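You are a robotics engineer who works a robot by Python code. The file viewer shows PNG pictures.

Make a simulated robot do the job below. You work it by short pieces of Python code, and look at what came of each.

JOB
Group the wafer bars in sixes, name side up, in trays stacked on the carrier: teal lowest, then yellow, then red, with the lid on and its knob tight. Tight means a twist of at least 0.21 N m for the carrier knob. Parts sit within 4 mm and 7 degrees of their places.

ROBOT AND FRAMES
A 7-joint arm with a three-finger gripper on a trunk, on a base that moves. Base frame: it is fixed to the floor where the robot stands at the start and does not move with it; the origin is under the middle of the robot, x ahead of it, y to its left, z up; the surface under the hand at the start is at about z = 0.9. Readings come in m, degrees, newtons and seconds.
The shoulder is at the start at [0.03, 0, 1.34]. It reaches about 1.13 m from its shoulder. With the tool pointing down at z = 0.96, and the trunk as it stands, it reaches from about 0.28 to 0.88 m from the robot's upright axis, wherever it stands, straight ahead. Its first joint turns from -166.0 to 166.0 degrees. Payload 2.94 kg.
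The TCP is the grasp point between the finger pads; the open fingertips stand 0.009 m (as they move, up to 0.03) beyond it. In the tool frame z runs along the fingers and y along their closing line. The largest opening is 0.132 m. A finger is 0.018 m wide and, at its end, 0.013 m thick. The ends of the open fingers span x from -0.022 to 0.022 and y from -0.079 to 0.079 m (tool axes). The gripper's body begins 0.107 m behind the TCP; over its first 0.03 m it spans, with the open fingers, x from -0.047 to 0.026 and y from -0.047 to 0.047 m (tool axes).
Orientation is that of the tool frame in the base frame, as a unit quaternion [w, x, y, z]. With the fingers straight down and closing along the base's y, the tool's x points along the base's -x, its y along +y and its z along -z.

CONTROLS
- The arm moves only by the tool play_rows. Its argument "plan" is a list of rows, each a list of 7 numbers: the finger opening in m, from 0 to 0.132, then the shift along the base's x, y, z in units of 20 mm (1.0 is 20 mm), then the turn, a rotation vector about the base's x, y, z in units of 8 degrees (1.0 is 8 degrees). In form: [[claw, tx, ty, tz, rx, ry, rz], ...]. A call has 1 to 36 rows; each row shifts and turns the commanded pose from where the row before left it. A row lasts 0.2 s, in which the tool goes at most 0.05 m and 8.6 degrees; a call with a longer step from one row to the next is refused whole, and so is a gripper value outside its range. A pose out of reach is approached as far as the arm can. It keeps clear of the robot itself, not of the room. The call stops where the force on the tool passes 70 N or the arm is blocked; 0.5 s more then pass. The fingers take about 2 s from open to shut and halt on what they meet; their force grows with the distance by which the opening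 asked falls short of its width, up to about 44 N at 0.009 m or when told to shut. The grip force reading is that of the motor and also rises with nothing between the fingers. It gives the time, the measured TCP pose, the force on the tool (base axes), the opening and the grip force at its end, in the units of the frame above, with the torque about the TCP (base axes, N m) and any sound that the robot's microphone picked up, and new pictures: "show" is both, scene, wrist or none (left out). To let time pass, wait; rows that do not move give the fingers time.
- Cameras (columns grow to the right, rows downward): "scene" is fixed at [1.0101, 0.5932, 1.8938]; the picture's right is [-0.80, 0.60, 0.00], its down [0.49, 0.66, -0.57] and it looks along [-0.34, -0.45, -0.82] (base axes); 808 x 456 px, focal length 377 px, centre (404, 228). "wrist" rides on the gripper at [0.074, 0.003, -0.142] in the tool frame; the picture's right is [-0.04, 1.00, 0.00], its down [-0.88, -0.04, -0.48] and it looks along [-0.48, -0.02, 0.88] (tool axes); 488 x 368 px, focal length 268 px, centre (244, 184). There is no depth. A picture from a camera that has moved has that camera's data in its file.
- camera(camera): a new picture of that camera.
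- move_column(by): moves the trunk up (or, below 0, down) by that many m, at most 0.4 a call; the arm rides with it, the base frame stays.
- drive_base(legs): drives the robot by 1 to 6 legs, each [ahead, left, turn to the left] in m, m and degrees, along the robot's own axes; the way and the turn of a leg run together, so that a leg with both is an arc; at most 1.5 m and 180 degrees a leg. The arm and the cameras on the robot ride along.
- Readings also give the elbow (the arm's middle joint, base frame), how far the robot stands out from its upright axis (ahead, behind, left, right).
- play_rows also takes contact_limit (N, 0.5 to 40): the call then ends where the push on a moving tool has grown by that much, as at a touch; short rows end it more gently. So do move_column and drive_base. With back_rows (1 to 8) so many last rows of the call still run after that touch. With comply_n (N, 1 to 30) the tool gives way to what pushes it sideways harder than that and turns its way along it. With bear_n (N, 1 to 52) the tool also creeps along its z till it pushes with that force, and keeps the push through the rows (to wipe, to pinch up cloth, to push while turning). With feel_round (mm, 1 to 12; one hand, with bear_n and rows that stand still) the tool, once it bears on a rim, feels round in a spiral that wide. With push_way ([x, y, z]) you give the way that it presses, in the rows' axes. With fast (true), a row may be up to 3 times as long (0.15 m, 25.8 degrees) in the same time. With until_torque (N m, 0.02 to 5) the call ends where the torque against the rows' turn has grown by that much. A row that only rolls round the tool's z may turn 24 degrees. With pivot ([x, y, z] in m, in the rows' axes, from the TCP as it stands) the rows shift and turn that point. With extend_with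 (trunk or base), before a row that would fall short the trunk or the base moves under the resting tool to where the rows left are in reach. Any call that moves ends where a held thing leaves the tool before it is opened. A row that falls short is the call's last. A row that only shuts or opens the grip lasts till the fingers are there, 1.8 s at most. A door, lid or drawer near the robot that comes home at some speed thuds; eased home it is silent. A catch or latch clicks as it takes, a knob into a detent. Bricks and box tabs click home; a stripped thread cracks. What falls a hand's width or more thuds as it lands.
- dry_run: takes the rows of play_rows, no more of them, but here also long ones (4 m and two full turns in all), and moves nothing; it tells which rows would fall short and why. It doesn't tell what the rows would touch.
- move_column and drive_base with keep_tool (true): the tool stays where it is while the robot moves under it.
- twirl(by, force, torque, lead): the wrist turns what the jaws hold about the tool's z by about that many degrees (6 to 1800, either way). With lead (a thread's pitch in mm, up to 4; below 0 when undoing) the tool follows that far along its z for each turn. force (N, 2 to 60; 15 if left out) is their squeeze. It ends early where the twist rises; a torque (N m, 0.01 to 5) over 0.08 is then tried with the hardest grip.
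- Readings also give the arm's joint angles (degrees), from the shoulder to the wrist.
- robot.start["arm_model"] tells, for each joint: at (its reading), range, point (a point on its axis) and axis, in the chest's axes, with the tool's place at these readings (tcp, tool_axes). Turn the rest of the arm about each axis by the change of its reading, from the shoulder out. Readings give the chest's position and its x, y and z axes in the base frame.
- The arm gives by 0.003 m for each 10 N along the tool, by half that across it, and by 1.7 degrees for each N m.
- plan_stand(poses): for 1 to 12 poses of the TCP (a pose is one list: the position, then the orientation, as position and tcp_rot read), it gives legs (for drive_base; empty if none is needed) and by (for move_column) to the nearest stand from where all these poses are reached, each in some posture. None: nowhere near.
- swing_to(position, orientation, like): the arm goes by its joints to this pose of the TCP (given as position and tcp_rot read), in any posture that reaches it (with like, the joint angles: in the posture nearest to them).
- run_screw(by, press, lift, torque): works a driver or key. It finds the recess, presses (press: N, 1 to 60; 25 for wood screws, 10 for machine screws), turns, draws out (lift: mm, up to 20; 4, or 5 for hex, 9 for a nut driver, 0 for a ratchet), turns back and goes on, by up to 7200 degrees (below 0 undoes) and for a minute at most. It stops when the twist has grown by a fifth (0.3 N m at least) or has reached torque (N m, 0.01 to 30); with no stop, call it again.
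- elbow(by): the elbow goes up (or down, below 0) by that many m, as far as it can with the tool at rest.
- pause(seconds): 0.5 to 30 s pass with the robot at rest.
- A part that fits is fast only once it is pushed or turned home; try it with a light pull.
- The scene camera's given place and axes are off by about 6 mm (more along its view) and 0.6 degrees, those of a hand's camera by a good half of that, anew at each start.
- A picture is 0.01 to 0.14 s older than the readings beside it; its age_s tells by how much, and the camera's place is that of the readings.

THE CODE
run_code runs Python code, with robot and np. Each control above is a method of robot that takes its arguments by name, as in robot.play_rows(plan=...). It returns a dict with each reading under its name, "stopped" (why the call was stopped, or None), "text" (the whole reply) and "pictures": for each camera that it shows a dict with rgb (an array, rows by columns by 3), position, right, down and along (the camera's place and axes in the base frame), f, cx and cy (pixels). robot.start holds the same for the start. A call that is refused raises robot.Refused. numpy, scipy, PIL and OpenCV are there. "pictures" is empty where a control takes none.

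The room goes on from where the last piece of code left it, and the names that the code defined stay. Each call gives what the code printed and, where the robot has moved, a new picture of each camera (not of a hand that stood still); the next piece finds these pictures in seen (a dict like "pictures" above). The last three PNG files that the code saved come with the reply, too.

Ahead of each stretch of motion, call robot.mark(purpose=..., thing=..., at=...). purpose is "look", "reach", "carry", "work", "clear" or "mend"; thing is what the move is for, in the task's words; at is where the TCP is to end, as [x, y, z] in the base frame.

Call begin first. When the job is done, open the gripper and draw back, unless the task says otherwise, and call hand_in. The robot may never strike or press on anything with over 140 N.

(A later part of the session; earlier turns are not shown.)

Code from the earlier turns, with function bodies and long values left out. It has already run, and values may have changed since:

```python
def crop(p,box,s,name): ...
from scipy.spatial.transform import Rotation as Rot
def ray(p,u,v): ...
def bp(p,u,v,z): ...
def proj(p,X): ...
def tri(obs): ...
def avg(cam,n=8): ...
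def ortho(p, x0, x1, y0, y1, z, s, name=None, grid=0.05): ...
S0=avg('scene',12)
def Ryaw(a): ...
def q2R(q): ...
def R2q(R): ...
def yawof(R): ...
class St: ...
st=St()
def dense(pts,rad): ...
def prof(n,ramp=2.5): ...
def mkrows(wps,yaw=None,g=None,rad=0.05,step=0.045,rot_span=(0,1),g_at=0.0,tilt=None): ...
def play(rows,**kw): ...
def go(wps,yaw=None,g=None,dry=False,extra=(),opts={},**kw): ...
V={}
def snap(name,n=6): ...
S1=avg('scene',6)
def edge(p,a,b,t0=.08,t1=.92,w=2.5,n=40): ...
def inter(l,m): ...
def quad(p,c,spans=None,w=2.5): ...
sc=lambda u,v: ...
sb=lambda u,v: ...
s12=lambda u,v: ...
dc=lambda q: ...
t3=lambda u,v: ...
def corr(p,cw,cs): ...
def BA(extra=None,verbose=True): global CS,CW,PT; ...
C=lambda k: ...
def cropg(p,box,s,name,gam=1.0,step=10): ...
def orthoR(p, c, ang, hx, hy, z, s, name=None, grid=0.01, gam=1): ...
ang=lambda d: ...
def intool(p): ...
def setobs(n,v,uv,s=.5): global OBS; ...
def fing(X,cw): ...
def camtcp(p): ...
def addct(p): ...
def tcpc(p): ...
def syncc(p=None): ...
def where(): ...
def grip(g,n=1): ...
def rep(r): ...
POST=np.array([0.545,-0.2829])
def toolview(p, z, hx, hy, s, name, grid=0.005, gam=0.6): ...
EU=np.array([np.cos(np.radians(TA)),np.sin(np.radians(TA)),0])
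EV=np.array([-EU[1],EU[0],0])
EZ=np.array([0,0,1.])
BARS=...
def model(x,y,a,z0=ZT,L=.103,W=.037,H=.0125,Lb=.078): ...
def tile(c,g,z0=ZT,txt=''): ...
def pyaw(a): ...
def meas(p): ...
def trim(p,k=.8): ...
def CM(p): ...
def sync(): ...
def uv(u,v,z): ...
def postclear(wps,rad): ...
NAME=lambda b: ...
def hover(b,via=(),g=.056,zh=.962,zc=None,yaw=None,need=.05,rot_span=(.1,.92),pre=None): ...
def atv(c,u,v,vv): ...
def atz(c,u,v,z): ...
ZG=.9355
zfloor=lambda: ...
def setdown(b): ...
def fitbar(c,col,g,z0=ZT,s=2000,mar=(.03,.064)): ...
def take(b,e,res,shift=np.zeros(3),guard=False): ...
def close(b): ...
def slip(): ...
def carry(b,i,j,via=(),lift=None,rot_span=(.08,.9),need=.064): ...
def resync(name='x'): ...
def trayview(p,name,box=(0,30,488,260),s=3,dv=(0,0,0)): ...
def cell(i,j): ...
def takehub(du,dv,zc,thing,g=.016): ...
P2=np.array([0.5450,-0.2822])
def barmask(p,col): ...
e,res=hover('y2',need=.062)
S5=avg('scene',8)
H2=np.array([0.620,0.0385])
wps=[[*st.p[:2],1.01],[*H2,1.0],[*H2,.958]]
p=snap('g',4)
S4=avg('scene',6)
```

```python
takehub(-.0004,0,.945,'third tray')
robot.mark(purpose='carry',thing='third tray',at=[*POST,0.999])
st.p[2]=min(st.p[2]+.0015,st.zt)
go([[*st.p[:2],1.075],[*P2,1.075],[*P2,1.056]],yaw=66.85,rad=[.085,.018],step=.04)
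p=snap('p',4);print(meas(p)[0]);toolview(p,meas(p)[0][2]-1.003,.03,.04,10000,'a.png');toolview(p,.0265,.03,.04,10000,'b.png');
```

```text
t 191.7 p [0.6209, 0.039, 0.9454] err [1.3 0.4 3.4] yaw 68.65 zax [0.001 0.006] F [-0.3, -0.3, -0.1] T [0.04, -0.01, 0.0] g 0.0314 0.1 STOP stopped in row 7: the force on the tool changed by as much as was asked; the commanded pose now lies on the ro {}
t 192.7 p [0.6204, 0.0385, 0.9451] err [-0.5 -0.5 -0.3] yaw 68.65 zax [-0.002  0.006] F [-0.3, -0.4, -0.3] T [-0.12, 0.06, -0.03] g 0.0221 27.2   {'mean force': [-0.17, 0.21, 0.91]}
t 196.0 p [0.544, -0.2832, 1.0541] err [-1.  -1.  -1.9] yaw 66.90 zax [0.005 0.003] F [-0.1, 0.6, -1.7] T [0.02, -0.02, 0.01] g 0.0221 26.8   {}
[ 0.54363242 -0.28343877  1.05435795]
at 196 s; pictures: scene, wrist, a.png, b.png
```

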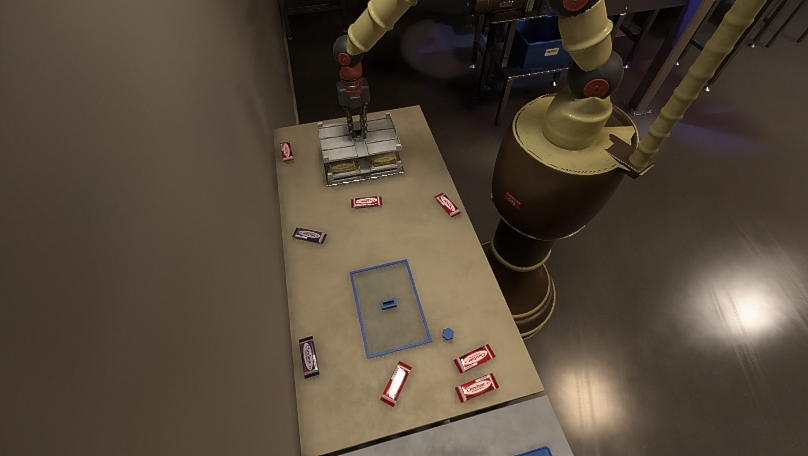

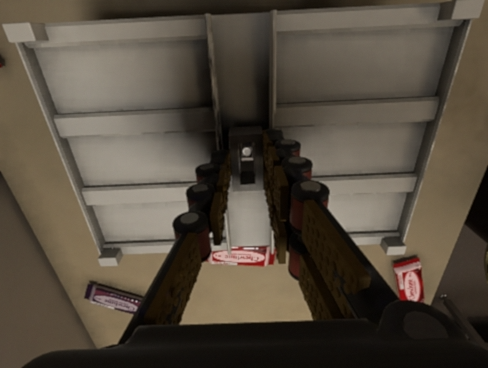

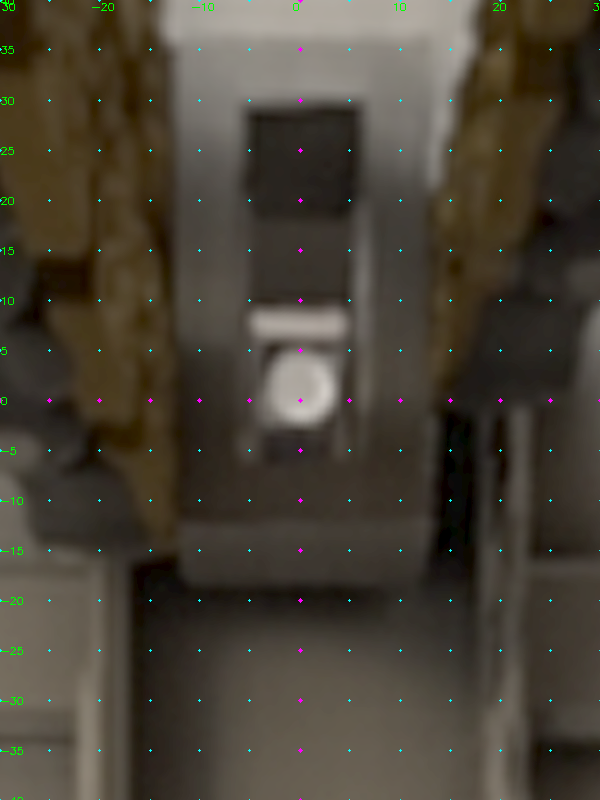

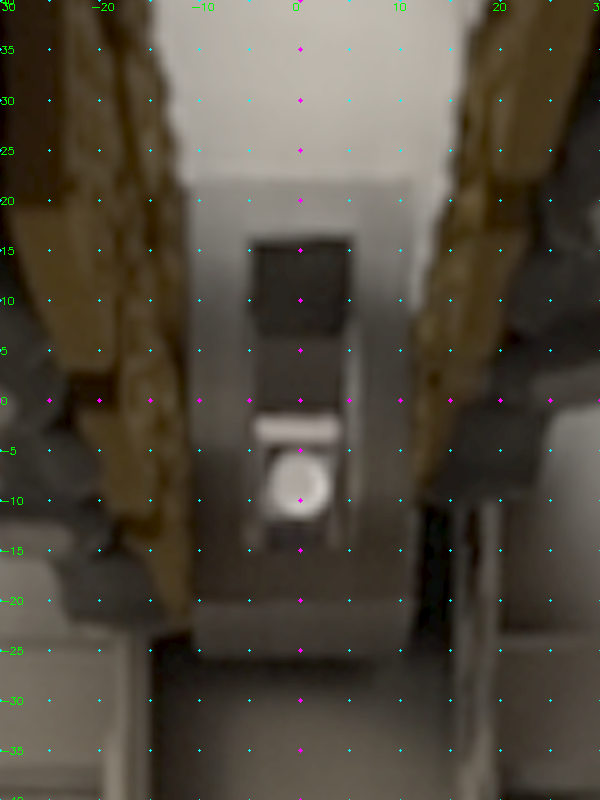

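```python
st.p[2]=1.0545
a=st.p+0.0009*EV
go([a-0.003*EZ,[*a[:2],0.995]],rad=.001,step=.008,opts=dict(contact_limit=7))
p=snap('d',4);print(meas(p)[0]);toolview(p,meas(p)[0][2]-1.003,.03,.04,10000,'a.png');crop(avg('scene',4),(305,110,425,200),10,'b.png')
```

```text
t 199.2 p [0.5457, -0.2822, 0.9994] err [ 0.3 -0.8  4.4] yaw 66.90 zax [-0.001  0.004] F [-1.4, 1.8, -2.0] T [-0.01, 0.12, 0.01] g 0.0221 27.2 STOP stopped in row 10: the force on the tool changed by as much as was asked; the commanded pose now lies on the r {}
[ 0.54568887 -0.28219667  0.99963101]
at 199 s; pictures: scene, wrist, a.png, b.png
```

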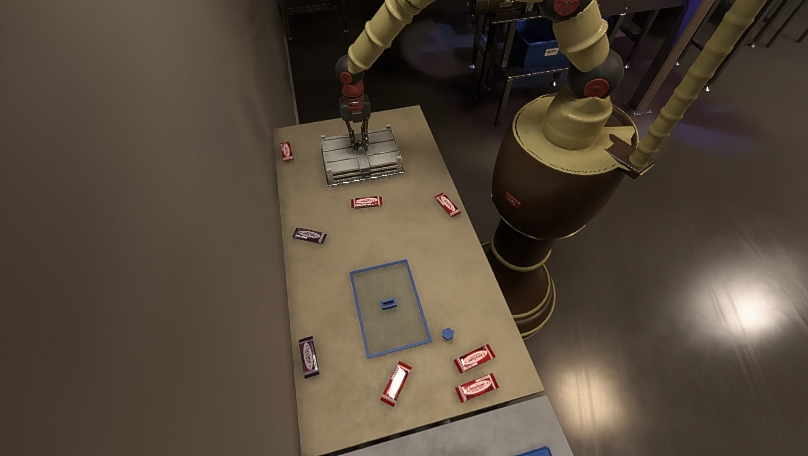

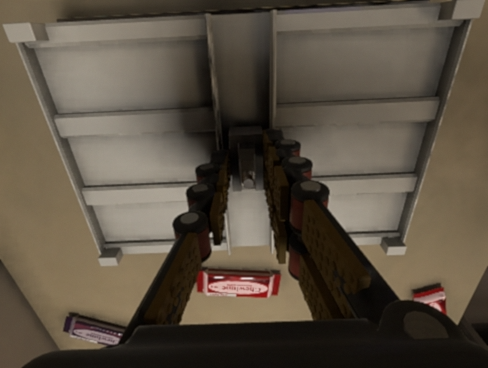

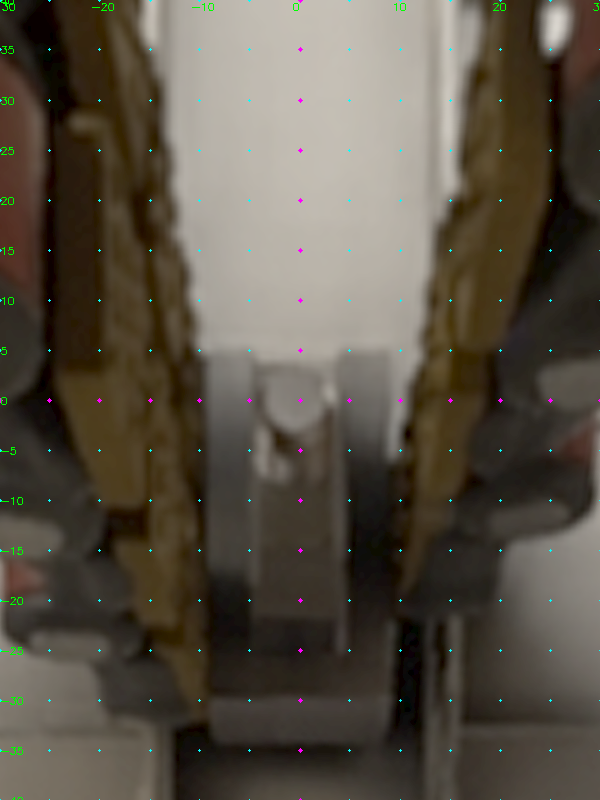

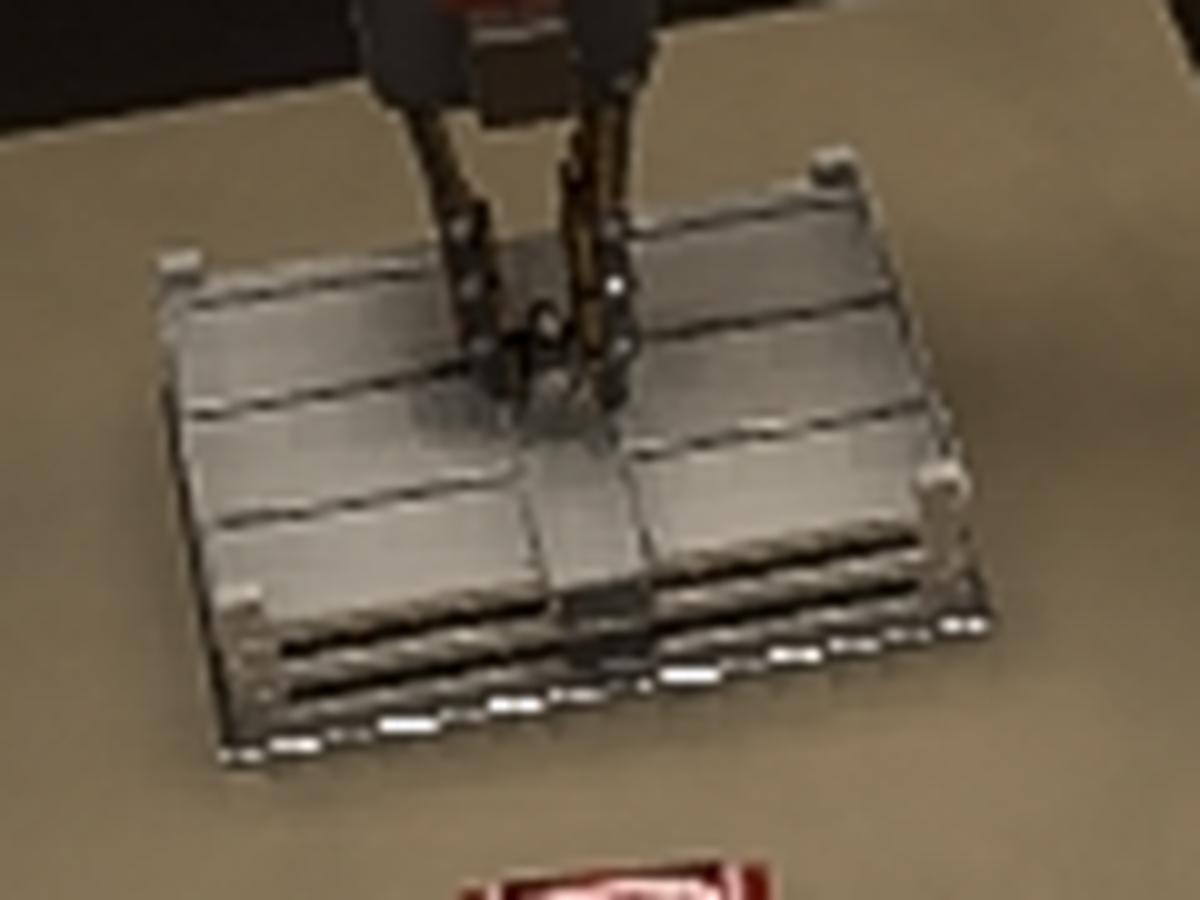

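```python
LEV=2;ZP=.9529;TC=np.array([0.5452,-0.2824,0]);TANG=-23.1
robot.mark(purpose='clear',thing='third tray',at=list(st.p+.06*EV+.03*EZ))
grip(0.032)
e,res=hover('r2',pre=[st.p+.025*EZ,st.p+.06*EV+.03*EZ],zc=1.022,rot_span=(.24,.97))
take('r2',e,res);carry('r2',1,0);
```

```text
t 200.7 p [0.5449, -0.2816, 1.001] err [-0.8  0.6  1.6] yaw 66.90 zax [-0.001  0.004] F [0.2, 0.4, -0.5] T [-0.01, 0.01, 0.01] g 0.0315 0.1   {'mean force': [-0.29, 0.14, -0.17]}
t 205.0 p [0.6362, -0.1121, 0.9634] err [-1.  -0.2  1.4] yaw -29.91 zax [-0.006 -0.   ] F [0.0, -0.7, -1.4] T [-0.04, 0.0, 0.01] g 0.0555 0.0   {}
fit [  0.63722818  -0.11068277 -29.43343835] 0.6806348230683283 [0.     0.0012 0.4551]
t 206.1 p [0.6374, -0.1095, 0.9355] err [0.2 1.2 0. ] yaw -29.32 zax [ 0.    -0.006] F [-0.1, 0.7, -0.7] T [0.02, 0.0, 0.01] g 0.0555 0.0   {}
t 207.1 p [0.6375, -0.1098, 0.9357] err [0.3 0.9 0.2] yaw -29.18 zax [0.005 0.003] F [0.1, 1.0, -0.4] T [-0.04, 0.01, -0.05] g 0.0367 8.2   {'mean force': [0.12, -0.02, -0.12]}
held [3.00000e-04 2.00000e-04 8.97462e+01] 0.3222677375948983 0.036
Traceback (most recent call last):
  File "code63", line 6, in <module>
    take('r2',e,res);carry('r2',1,0);
                     ~~~~~^^^^^^^^^^
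  File "code42", line 17, in carry
    pc=postclear(wps,rad);assert pc>need,pc
                                 ^^^^^^^
AssertionError: 0.062797037627242
at 207 s; pictures: scene, wrist
```

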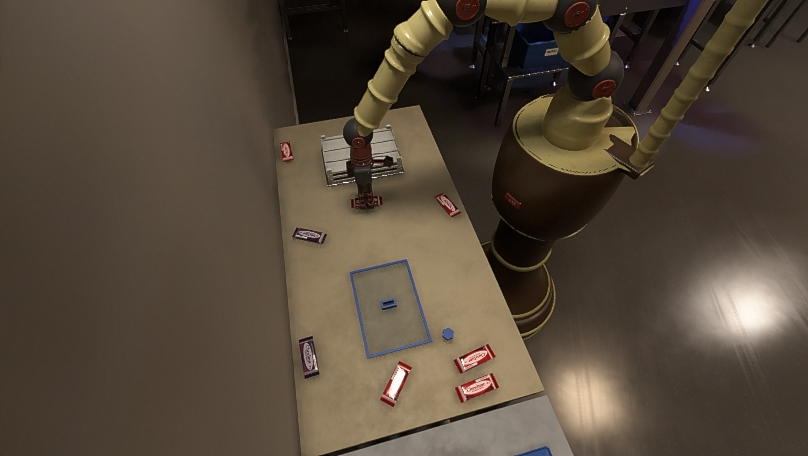

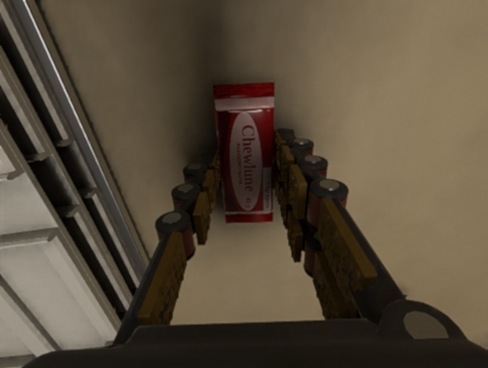

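```python
carry('r2',1,0,via=[uv(.07,.08,0)]);
```

```text
t 209.6 p [0.6106, -0.3094, 1.0086] err [-2.   1.7 -1.3] yaw -23.54 zax [ 0.002 -0.   ] F [-0.7, 0.5, -0.4] T [0.01, -0.01, -0.01] g 0.0367 7.7   {}
slip px [(0.0, 0.0, 0.94), (0.0, 0.0, 0.98)]
at 210 s; pictures: scene, wrist, a.png
```

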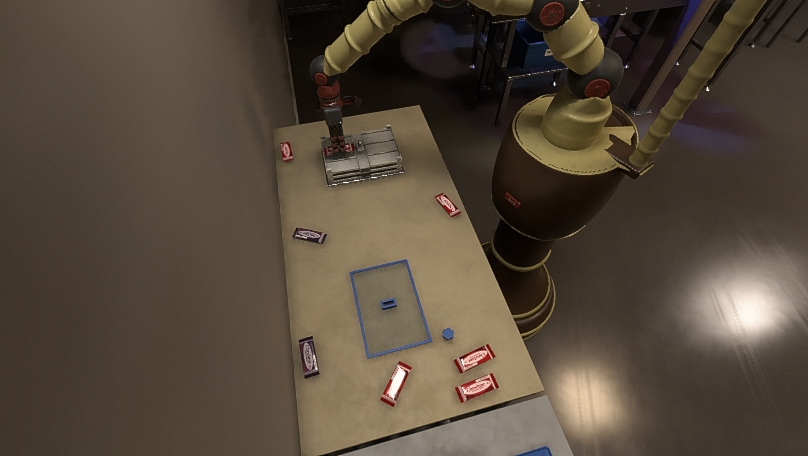

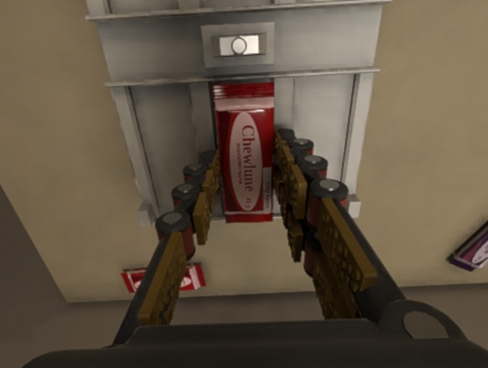

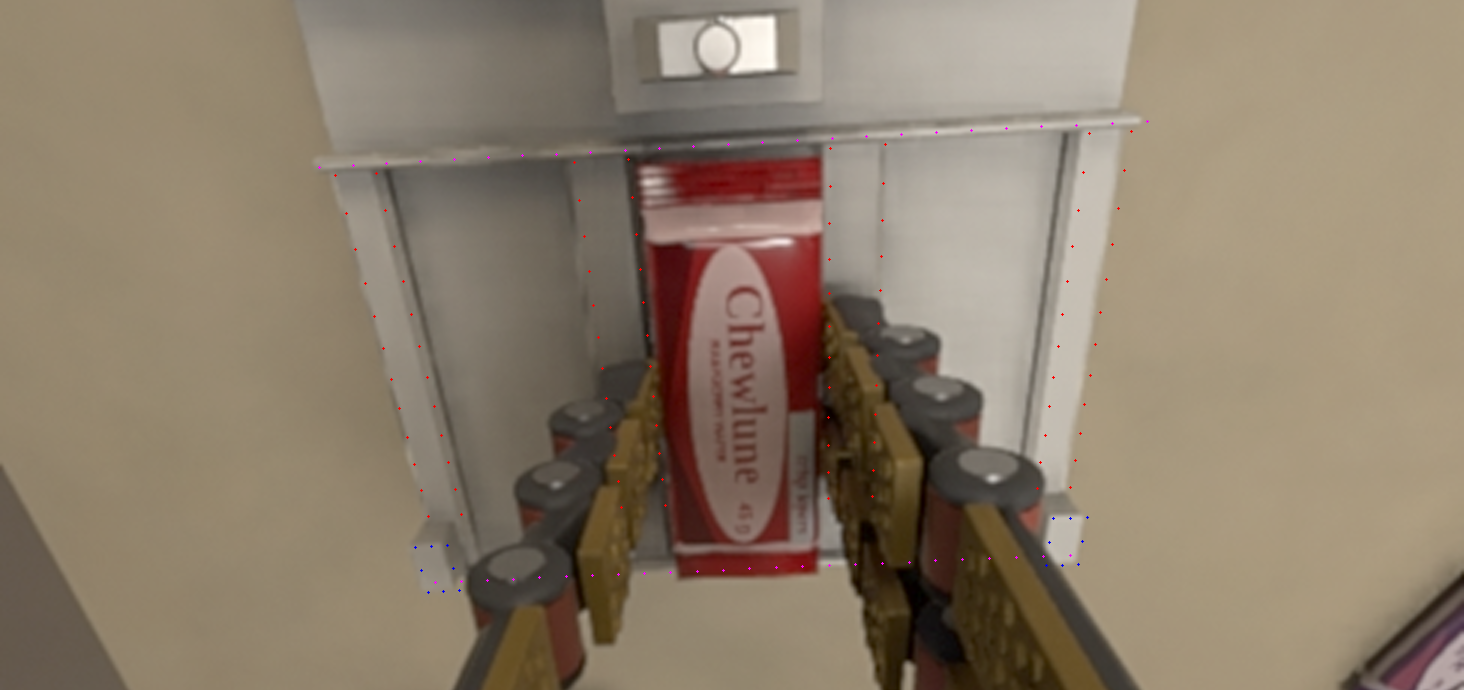

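```python
def reachq(pos,yaw,tilt=None):
    R=Ryaw(yaw)@(np.eye(3) if tilt is None else Rot.from_rotvec(np.radians(tilt)).as_matrix())
    return robot.dry_run(plan=[[.05,*map(float,(np.array(pos)-st.p)/.02),*map(float,np.degrees(Rot.from_matrix(R@st.R.T).as_rotvec())/8)]])['text']
for b in('r6','r5','r4','r3'):
    t=reachq([*BARS[b][:2],ZG],pyaw(BARS[b][2]));print(b,t);assert t.startswith('every row')
d=-.0007*EV-.0004*EU;TC=TC+d;st.place=st.place+d
setdown('r2')
e,res=hover('r6',need=.062);V['r6g']=V['g'];take('r6',e,res);carry('r6',1,1);
```

```text
r6 every row is in reach
r5 every row is in reach
r4 every row is in reach
r3 every row is in reach
t 211.0 p [0.6144, -0.3114, 0.9963] err [2.5 0.2 0.4] yaw -22.96 zax [0.    0.002] F [-0.7, 0.9, -0.1] T [0.02, -0.01, -0.02] g 0.0367 7.9   {}
t 212.0 p [0.6141, -0.3116, 0.9962] err [2.2 0.  0.3] yaw -22.96 zax [-0.002  0.002] F [-0.6, -1.1, -0.8] T [0.01, -0.01, 0.02] g 0.0459 0.0   {'mean force': [0.02, -0.17, -0.45]}
t 218.0 p [0.8966, 0.4103, 0.9645] err [ 0.  -2.1  2.5] yaw 26.71 zax [-0.002  0.001] F [0.0, 0.0, 0.9] T [0.03, 0.01, -0.02] g 0.0558 0.0   {}
fit [ 0.89640769  0.4136195  27.00172899] 0.2702656236236918 [-2.000e-04  1.200e-03  3.898e-01]
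t 219.3 p [0.8966, 0.4143, 0.9352] err [ 0.2  0.7 -0.3] yaw 27.18 zax [0.004 0.001] F [-0.4, 0.0, 0.9] T [0.0, -0.05, -0.01] g 0.0558 0.0   {}
t 220.2 p [0.8963, 0.4145, 0.935] err [-0.1  0.9 -0.5] yaw 27.18 zax [0. 0.] F [-0.2, 0.4, 0.1] T [0.0, 0.03, -0.01] g 0.0367 8.8   {'mean force': [-0.09, -0.02, -0.03]}
held [1.00000e-04 2.00000e-04 8.99687e+01] 0.22368178288371715 0.0364
t 225.7 p [0.6358, -0.2602, 1.009] err [ 1.7 -0.4 -0.9] yaw -22.73 zax [0.002 0.002] F [0.1, 0.1, -0.8] T [0.01, 0.0, 0.01] g 0.0367 7.8   {}
slip px [(0.0, 0.25, 0.61), (0.0, 0.0, 0.99)]
at 226 s; pictures: scene, wrist, b.png, a.png
```

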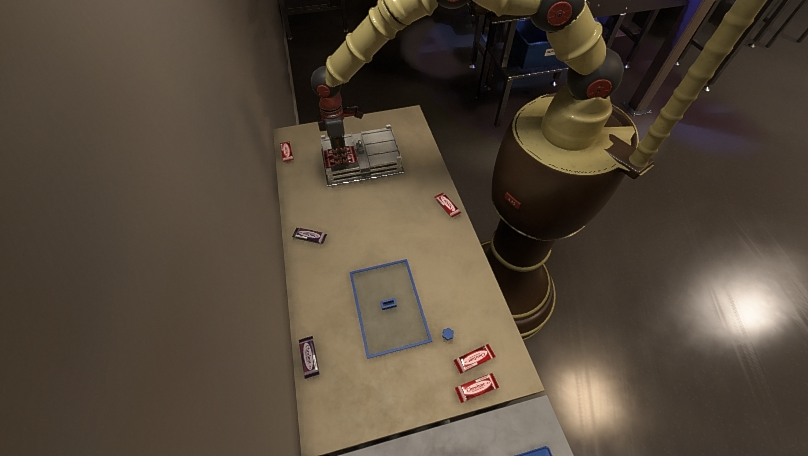

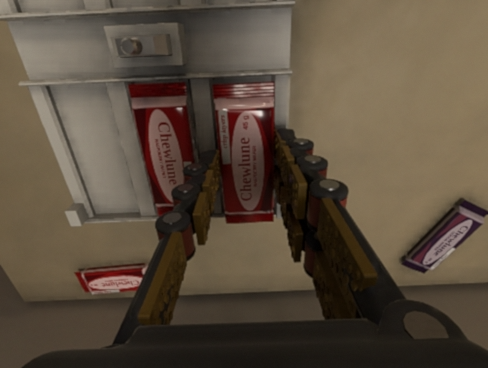

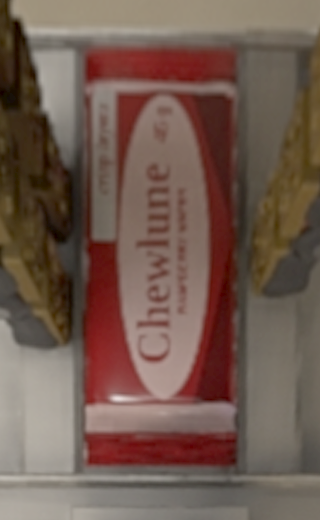

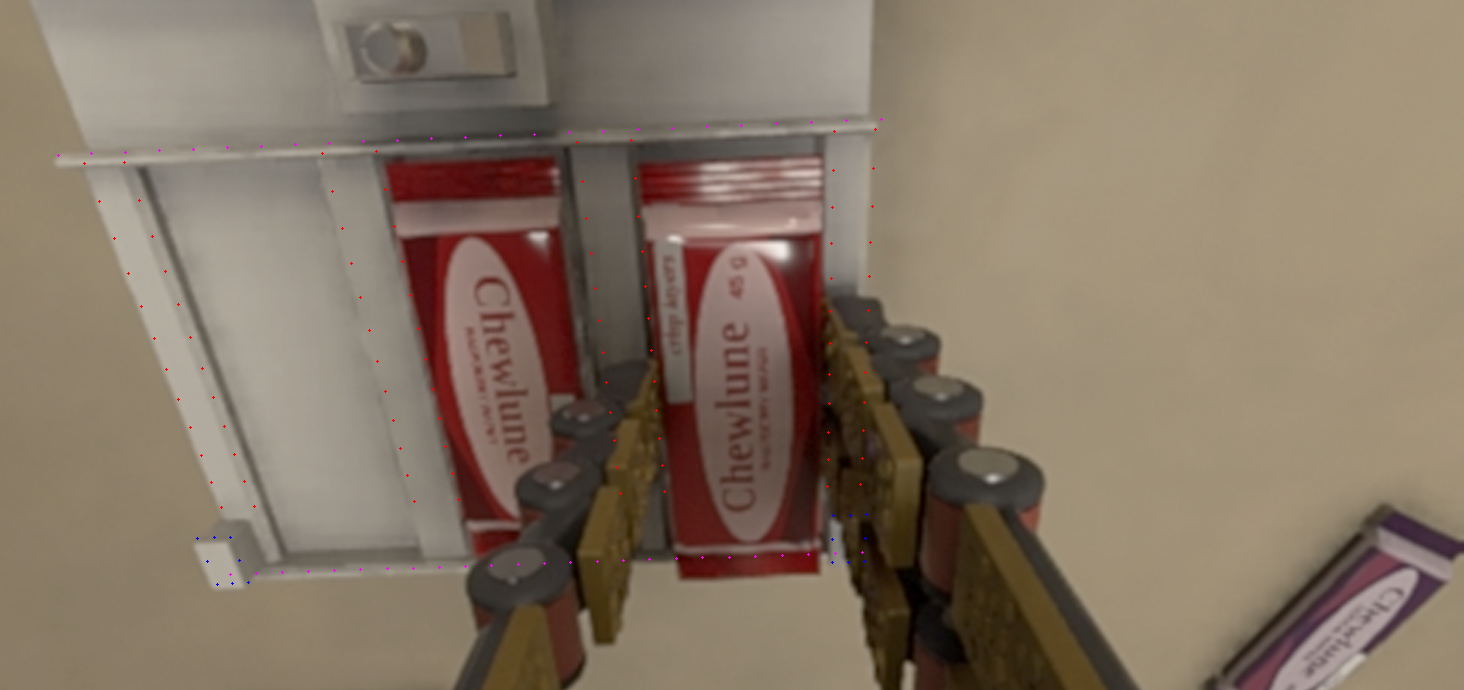

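```python
d=-.0005*EV+.0006*EU;TC=TC+d;st.place=st.place+d
setdown('r6')
e,res=hover('r3',via=[uv(.04,.12,0)],need=.062);take('r3',e,res);carry('r3',-1,-1,rot_span=(.08,.8));
```

```text
t 227.4 p [0.6341, -0.2593, 0.997] err [-0.4  1.2  1.1] yaw -22.73 zax [0.002 0.002] F [0.2, -0.5, -0.6] T [-0.01, -0.03, 0.04] g 0.0367 8.6   {}
t 228.2 p [0.6334, -0.2606, 0.9967] err [-1.1 -0.1  0.8] yaw -23.32 zax [0.    0.002] F [1.2, 0.1, -0.2] T [0.01, -0.01, 0.0] g 0.0454 0.0   {'mean force': [-0.37, 0.05, -0.2]}
t 232.2 p [0.4299, 0.0594, 0.9617] err [ 1.6  0.2 -0.3] yaw -96.16 zax [-0.006 -0.003] F [-0.4, 0.3, 0.4] T [-0.01, 0.01, -0.02] g 0.0556 0.1   {}
fit [4.27338729e-01 6.05241767e-02 8.54918107e+01] 0.575898203303533 [-1.0000e-03  1.3000e-03  1.5818e+00]
t 234.0 p [0.4264, 0.0607, 0.9373] err [-0.9  0.2  1.8] yaw -94.54 zax [0.001 0.001] F [0.7, -0.2, -0.5] T [-0.02, 0.02, -0.02] g 0.0556 0.0   {}
t 235.2 p [0.4265, 0.0611, 0.9369] err [-0.8  0.6  1.4] yaw -94.54 zax [-0.001  0.001] F [-1.7, 0.1, 0.2] T [-0.03, 0.01, 0.03] g 0.0371 8.3   {'mean force': [0.01, -0.1, -0.11]}
held [2.00000e-04 1.60000e-03 8.99856e+01] 0.338607568717499 0.0377
t 238.8 p [0.4522, -0.3061, 1.0091] err [-1.5 -0.1 -0.8] yaw -23.07 zax [0.001 0.006] F [0.5, 0.0, -0.5] T [0.01, 0.03, -0.01] g 0.0371 7.6   {}
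slip px [(0.0, 0.25, 0.78), (0.0, 0.0, 0.97)]
at 239 s; pictures: scene, wrist, b.png, a.png
```

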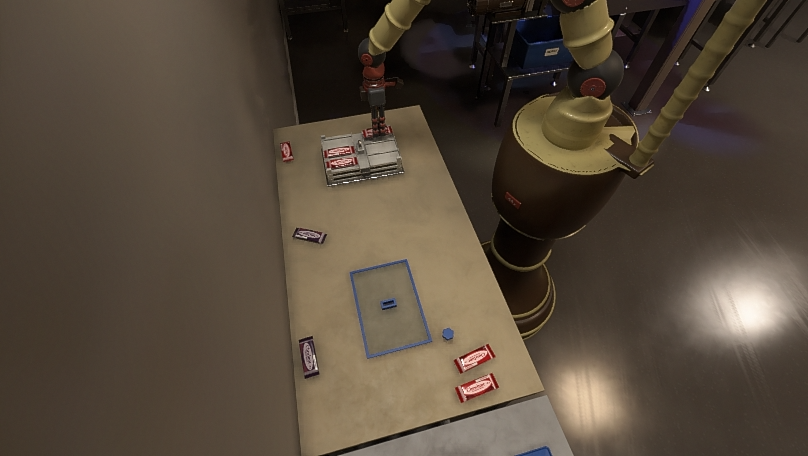

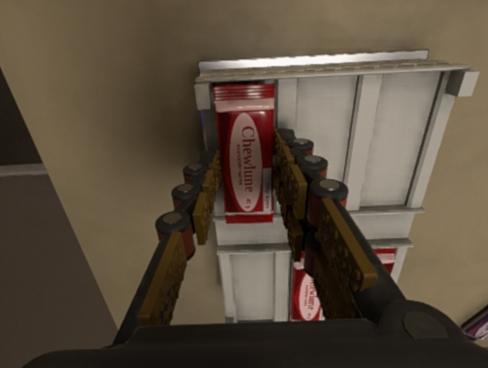

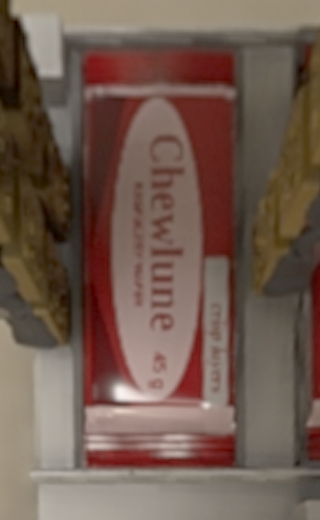

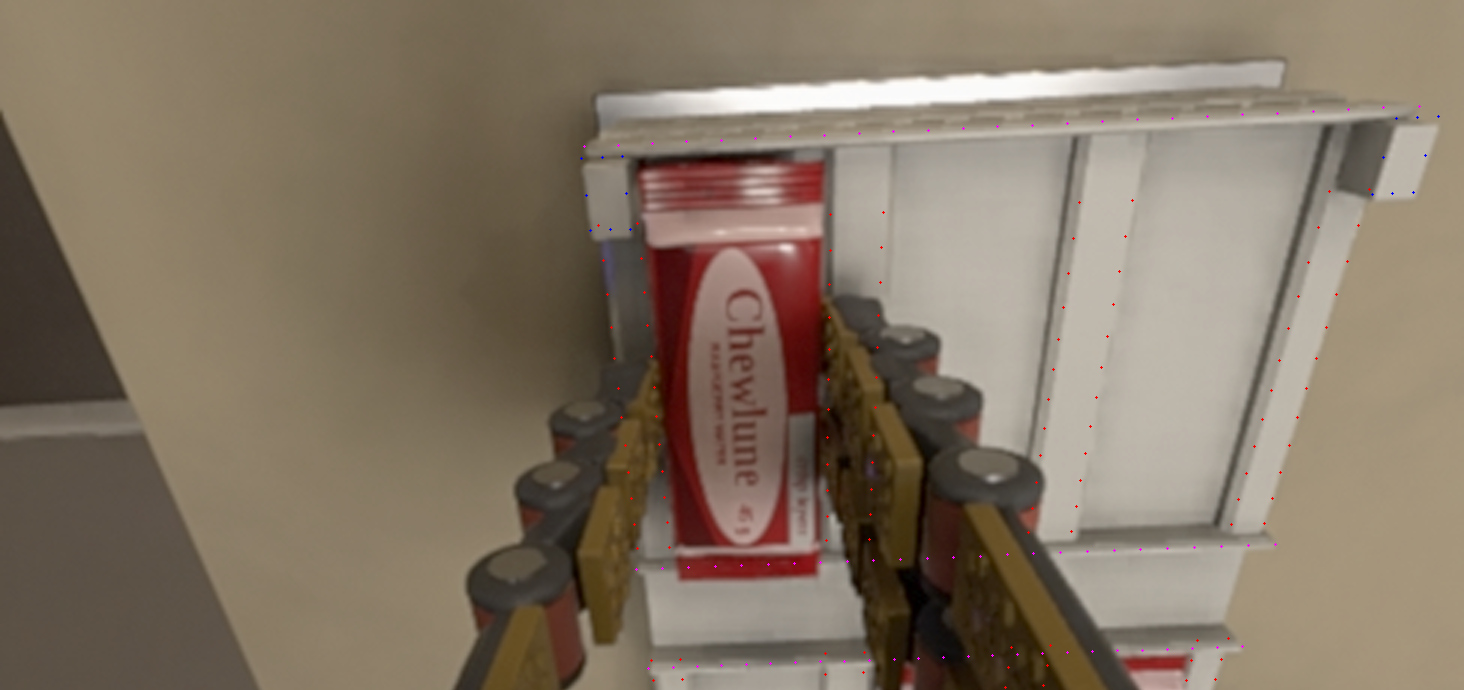

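```python
d=.0004*EV+.0004*EU;TC=TC+d;st.place=st.place+d
setdown('r3')
e,res=hover('r4',g=.049,need=.062);V['r4g']=V['g'];take('r4',e,res);V['r4h']=V['h'];carry('r4',-1,0);
```

```text
t 240.1 p [0.4538, -0.3052, 0.9977] err [-0.4  0.6  1.8] yaw -23.07 zax [0.001 0.006] F [-0.3, -0.1, -1.2] T [0.03, 0.04, 0.0] g 0.0371 8.5   {}
t 241.6 p [0.4534, -0.3051, 0.9974] err [-0.8  0.7  1.5] yaw -23.07 zax [-0.001  0.006] F [-0.4, 0.1, 0.3] T [0.03, -0.01, 0.03] g 0.0454 0.1   {'mean force': [0.01, 0.05, -0.24]}
t 247.9 p [0.698, 0.4847, 0.9632] err [-1.8 -0.   1.2] yaw -12.86 zax [ 0.004 -0.004] F [0.2, 0.1, -0.4] T [0.0, -0.01, 0.01] g 0.0483 0.1   {}
fit [  0.69845737   0.48496863 -12.65090047] 0.29282019297899065 [-0.0013  0.0003 -0.0386]
t 249.0 p [0.6993, 0.4859, 0.9347] err [ 0.8  0.9 -0.8] yaw -12.29 zax [-0.006  0.005] F [-0.7, 0.6, -0.9] T [0.01, 0.05, -0.02] g 0.0483 0.0   {}
t 250.0 p [0.6992, 0.4854, 0.9351] err [ 0.7  0.4 -0.4] yaw -12.29 zax [-0.006  0.005] F [0.7, -0.3, 0.3] T [-0.01, 0.04, -0.01] g 0.0367 9.5   {'mean force': [-0.31, 0.14, -0.15]}
held [1.00000e-04 1.10000e-03 9.00116e+01] 0.2748219742643636 0.0363
t 255.6 p [0.479, -0.2547, 1.0098] err [ 2.2 -0.6 -0.1] yaw -22.73 zax [0.002 0.002] F [-0.2, 0.2, -1.1] T [-0.03, -0.01, -0.02] g 0.0367 8.1   {}
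slip px [(0.0, 0.0, 0.89), (0.0, 0.0, 0.99)]
at 256 s; pictures: scene, wrist, b.png, a.png
```

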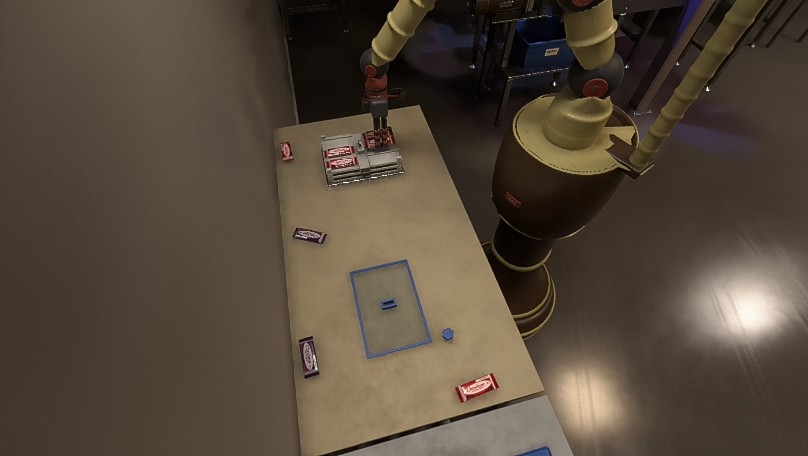

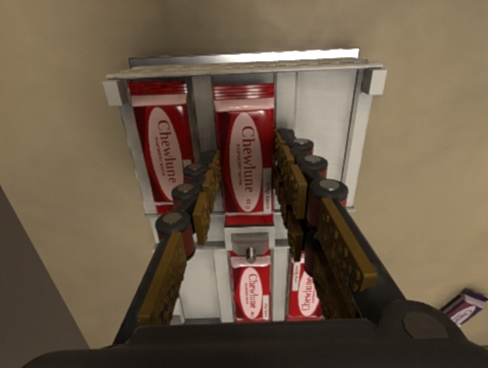

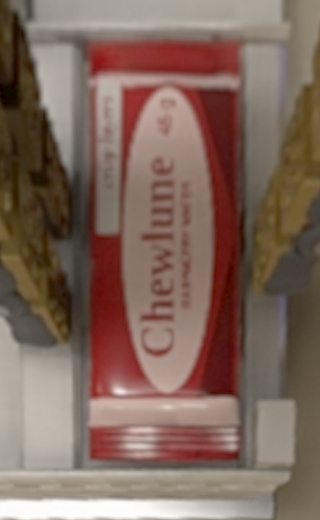

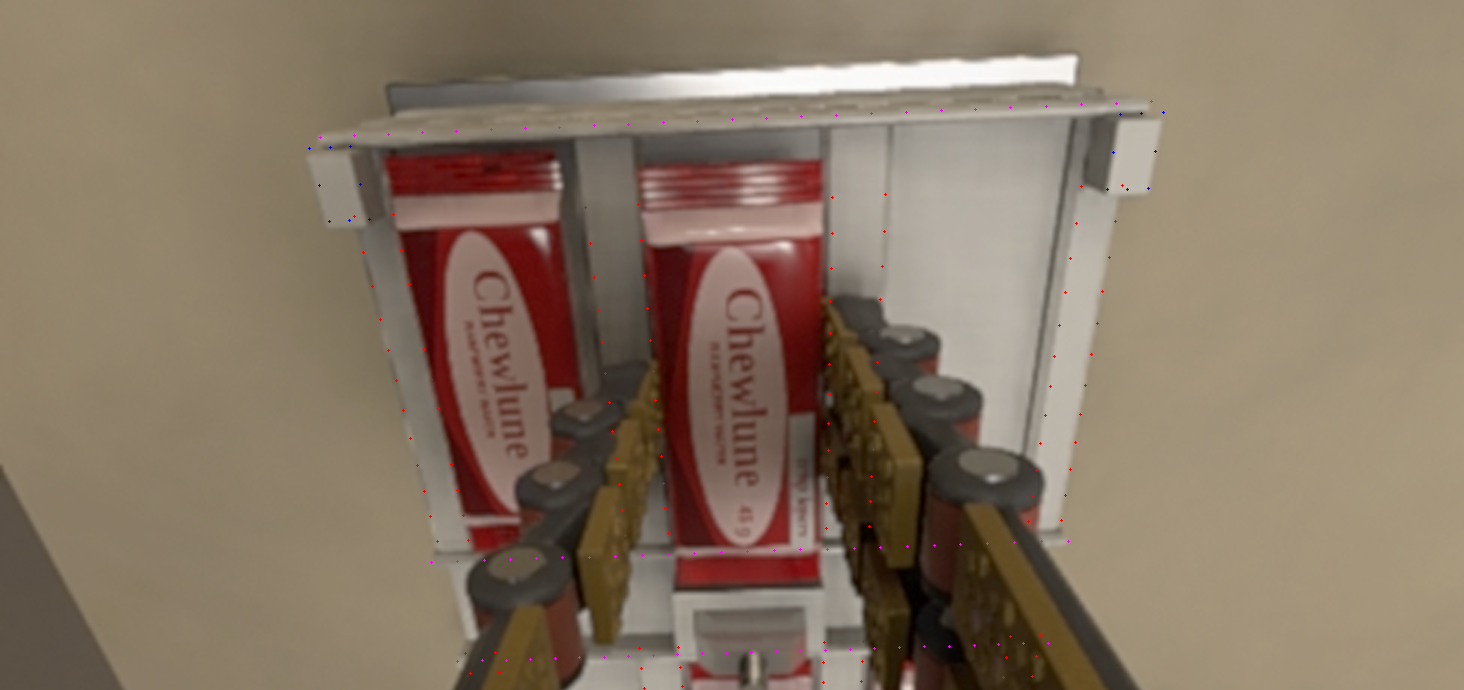

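```python
setdown('r4')
e,res=hover('r5',need=.062);V['r5g']=V['g'];take('r5',e,res);V['r5h']=V['h'];carry('r5',-1,1);
```

```text
t 256.8 p [0.4772, -0.2539, 0.9962] err [0.4 0.2 0.3] yaw -23.32 zax [0.002 0.002] F [0.5, -0.4, -0.5] T [0.01, -0.02, 0.0] g 0.0367 8.7   {}
t 257.5 p [0.4764, -0.2536, 0.9959] err [-0.4  0.5  0. ] yaw -23.32 zax [0.003 0.004] F [0.9, -0.2, 0.6] T [0.01, 0.03, 0.0] g 0.0457 0.0   {'mean force': [0.47, 0.22, 0.07]}
t 263.8 p [0.7429, 0.5404, 0.9622] err [-0.7  0.6  0.2] yaw -16.91 zax [0. 0.] F [-0.4, -0.4, 0.3] T [0.01, -0.02, 0.03] g 0.0556 0.0   {}
fit [  0.74188266   0.54051706 -16.74769341] 0.2735940426774164 [-0.0017  0.0007  0.1063]
t 264.9 p [0.7412, 0.5408, 0.9345] err [-0.7  0.3 -1. ] yaw -16.91 zax [-0.002  0.   ] F [-0.9, 0.3, 1.4] T [0.0, -0.01, 0.0] g 0.0556 0.1   {}
t 265.9 p [0.742, 0.5403, 0.9353] err [ 0.1 -0.2 -0.2] yaw -16.44 zax [-0.003 -0.004] F [-0.5, 0.4, -0.7] T [-0.01, 0.0, 0.0] g 0.0368 9.2   {'mean force': [-0.32, 0.1, 0.04]}
held [2.00000e-04 5.00000e-04 8.97476e+01] 0.3398496571358986 0.0359
t 271.7 p [0.5021, -0.2014, 1.0093] err [ 2.6  1.  -0.6] yaw -22.96 zax [-0.004  0.003] F [-0.5, -0.5, -0.2] T [-0.01, 0.01, -0.02] g 0.0368 9.2   {}
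slip px [(0.0, 0.0, 0.81), (0.0, 0.0, 0.98)]
at 272 s; pictures: scene, wrist, b.png, a.png
```

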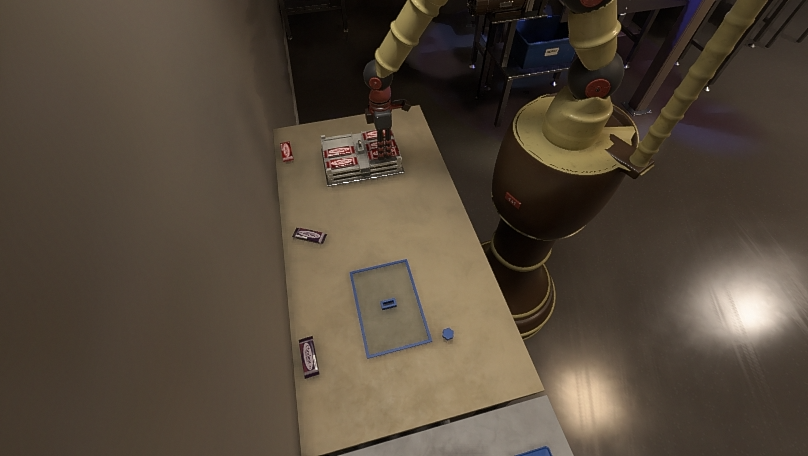

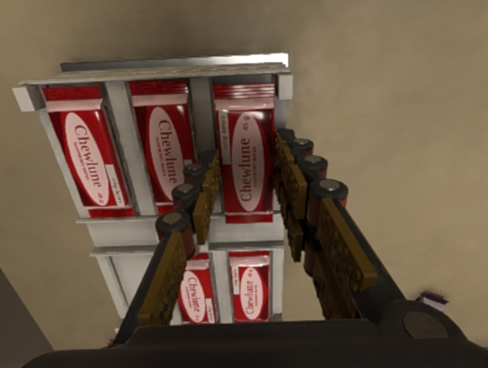

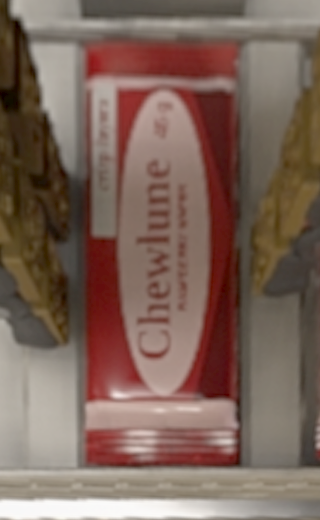

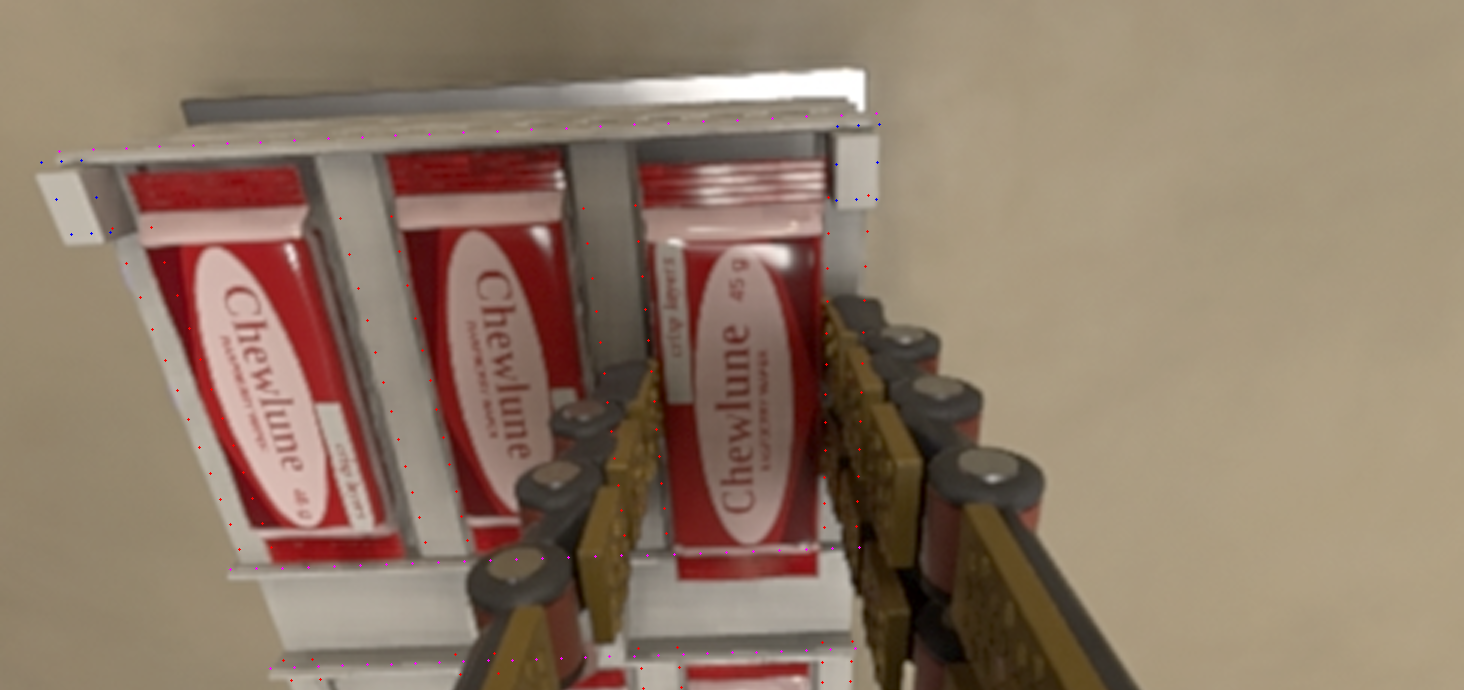

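```python
st.place=st.place-.0004*EV+.0004*EU
setdown('r5')
cropg(S1,(315,10,395,145),8,'a.png',.55)
cropg(S0,(270,0,320,140),8,'c.png',.55)
print(BARS['r1'],BARS['r1'][:2]@EU[:2],BARS['r1'][:2]@EV[:2]);print(fitbar(C('w0'),'r',BARS['r1']),fitbar(C('s'),'r',BARS['r1']))
```

```text
t 272.8 p [0.4992, -0.2024, 0.996] err [-0.5  0.6  0.1] yaw -22.96 zax [-0.003  0.005] F [0.0, 0.1, -0.3] T [-0.03, 0.02, -0.01] g 0.0368 8.3   {}
t 273.5 p [0.5, -0.2007, 0.9961] err [0.3 2.3 0.2] yaw -22.84 zax [ 0.002 -0.   ] F [0.2, 0.0, -0.9] T [-0.01, 0.03, 0.01] g 0.0454 0.0   {'mean force': [0.23, -0.09, -0.2]}
[ 0.7427267  -0.49063223 70.95441407] 0.8756692214142325 -0.15989482114174333
(array([ 0.74179621, -0.49096729, 71.91388397]), 0.8012481436002986) (array([ 0.74434453, -0.48690891, 70.80212099]), 1.144006985098983)
at 274 s; pictures: scene, wrist, b.png, a.png, c.png
```

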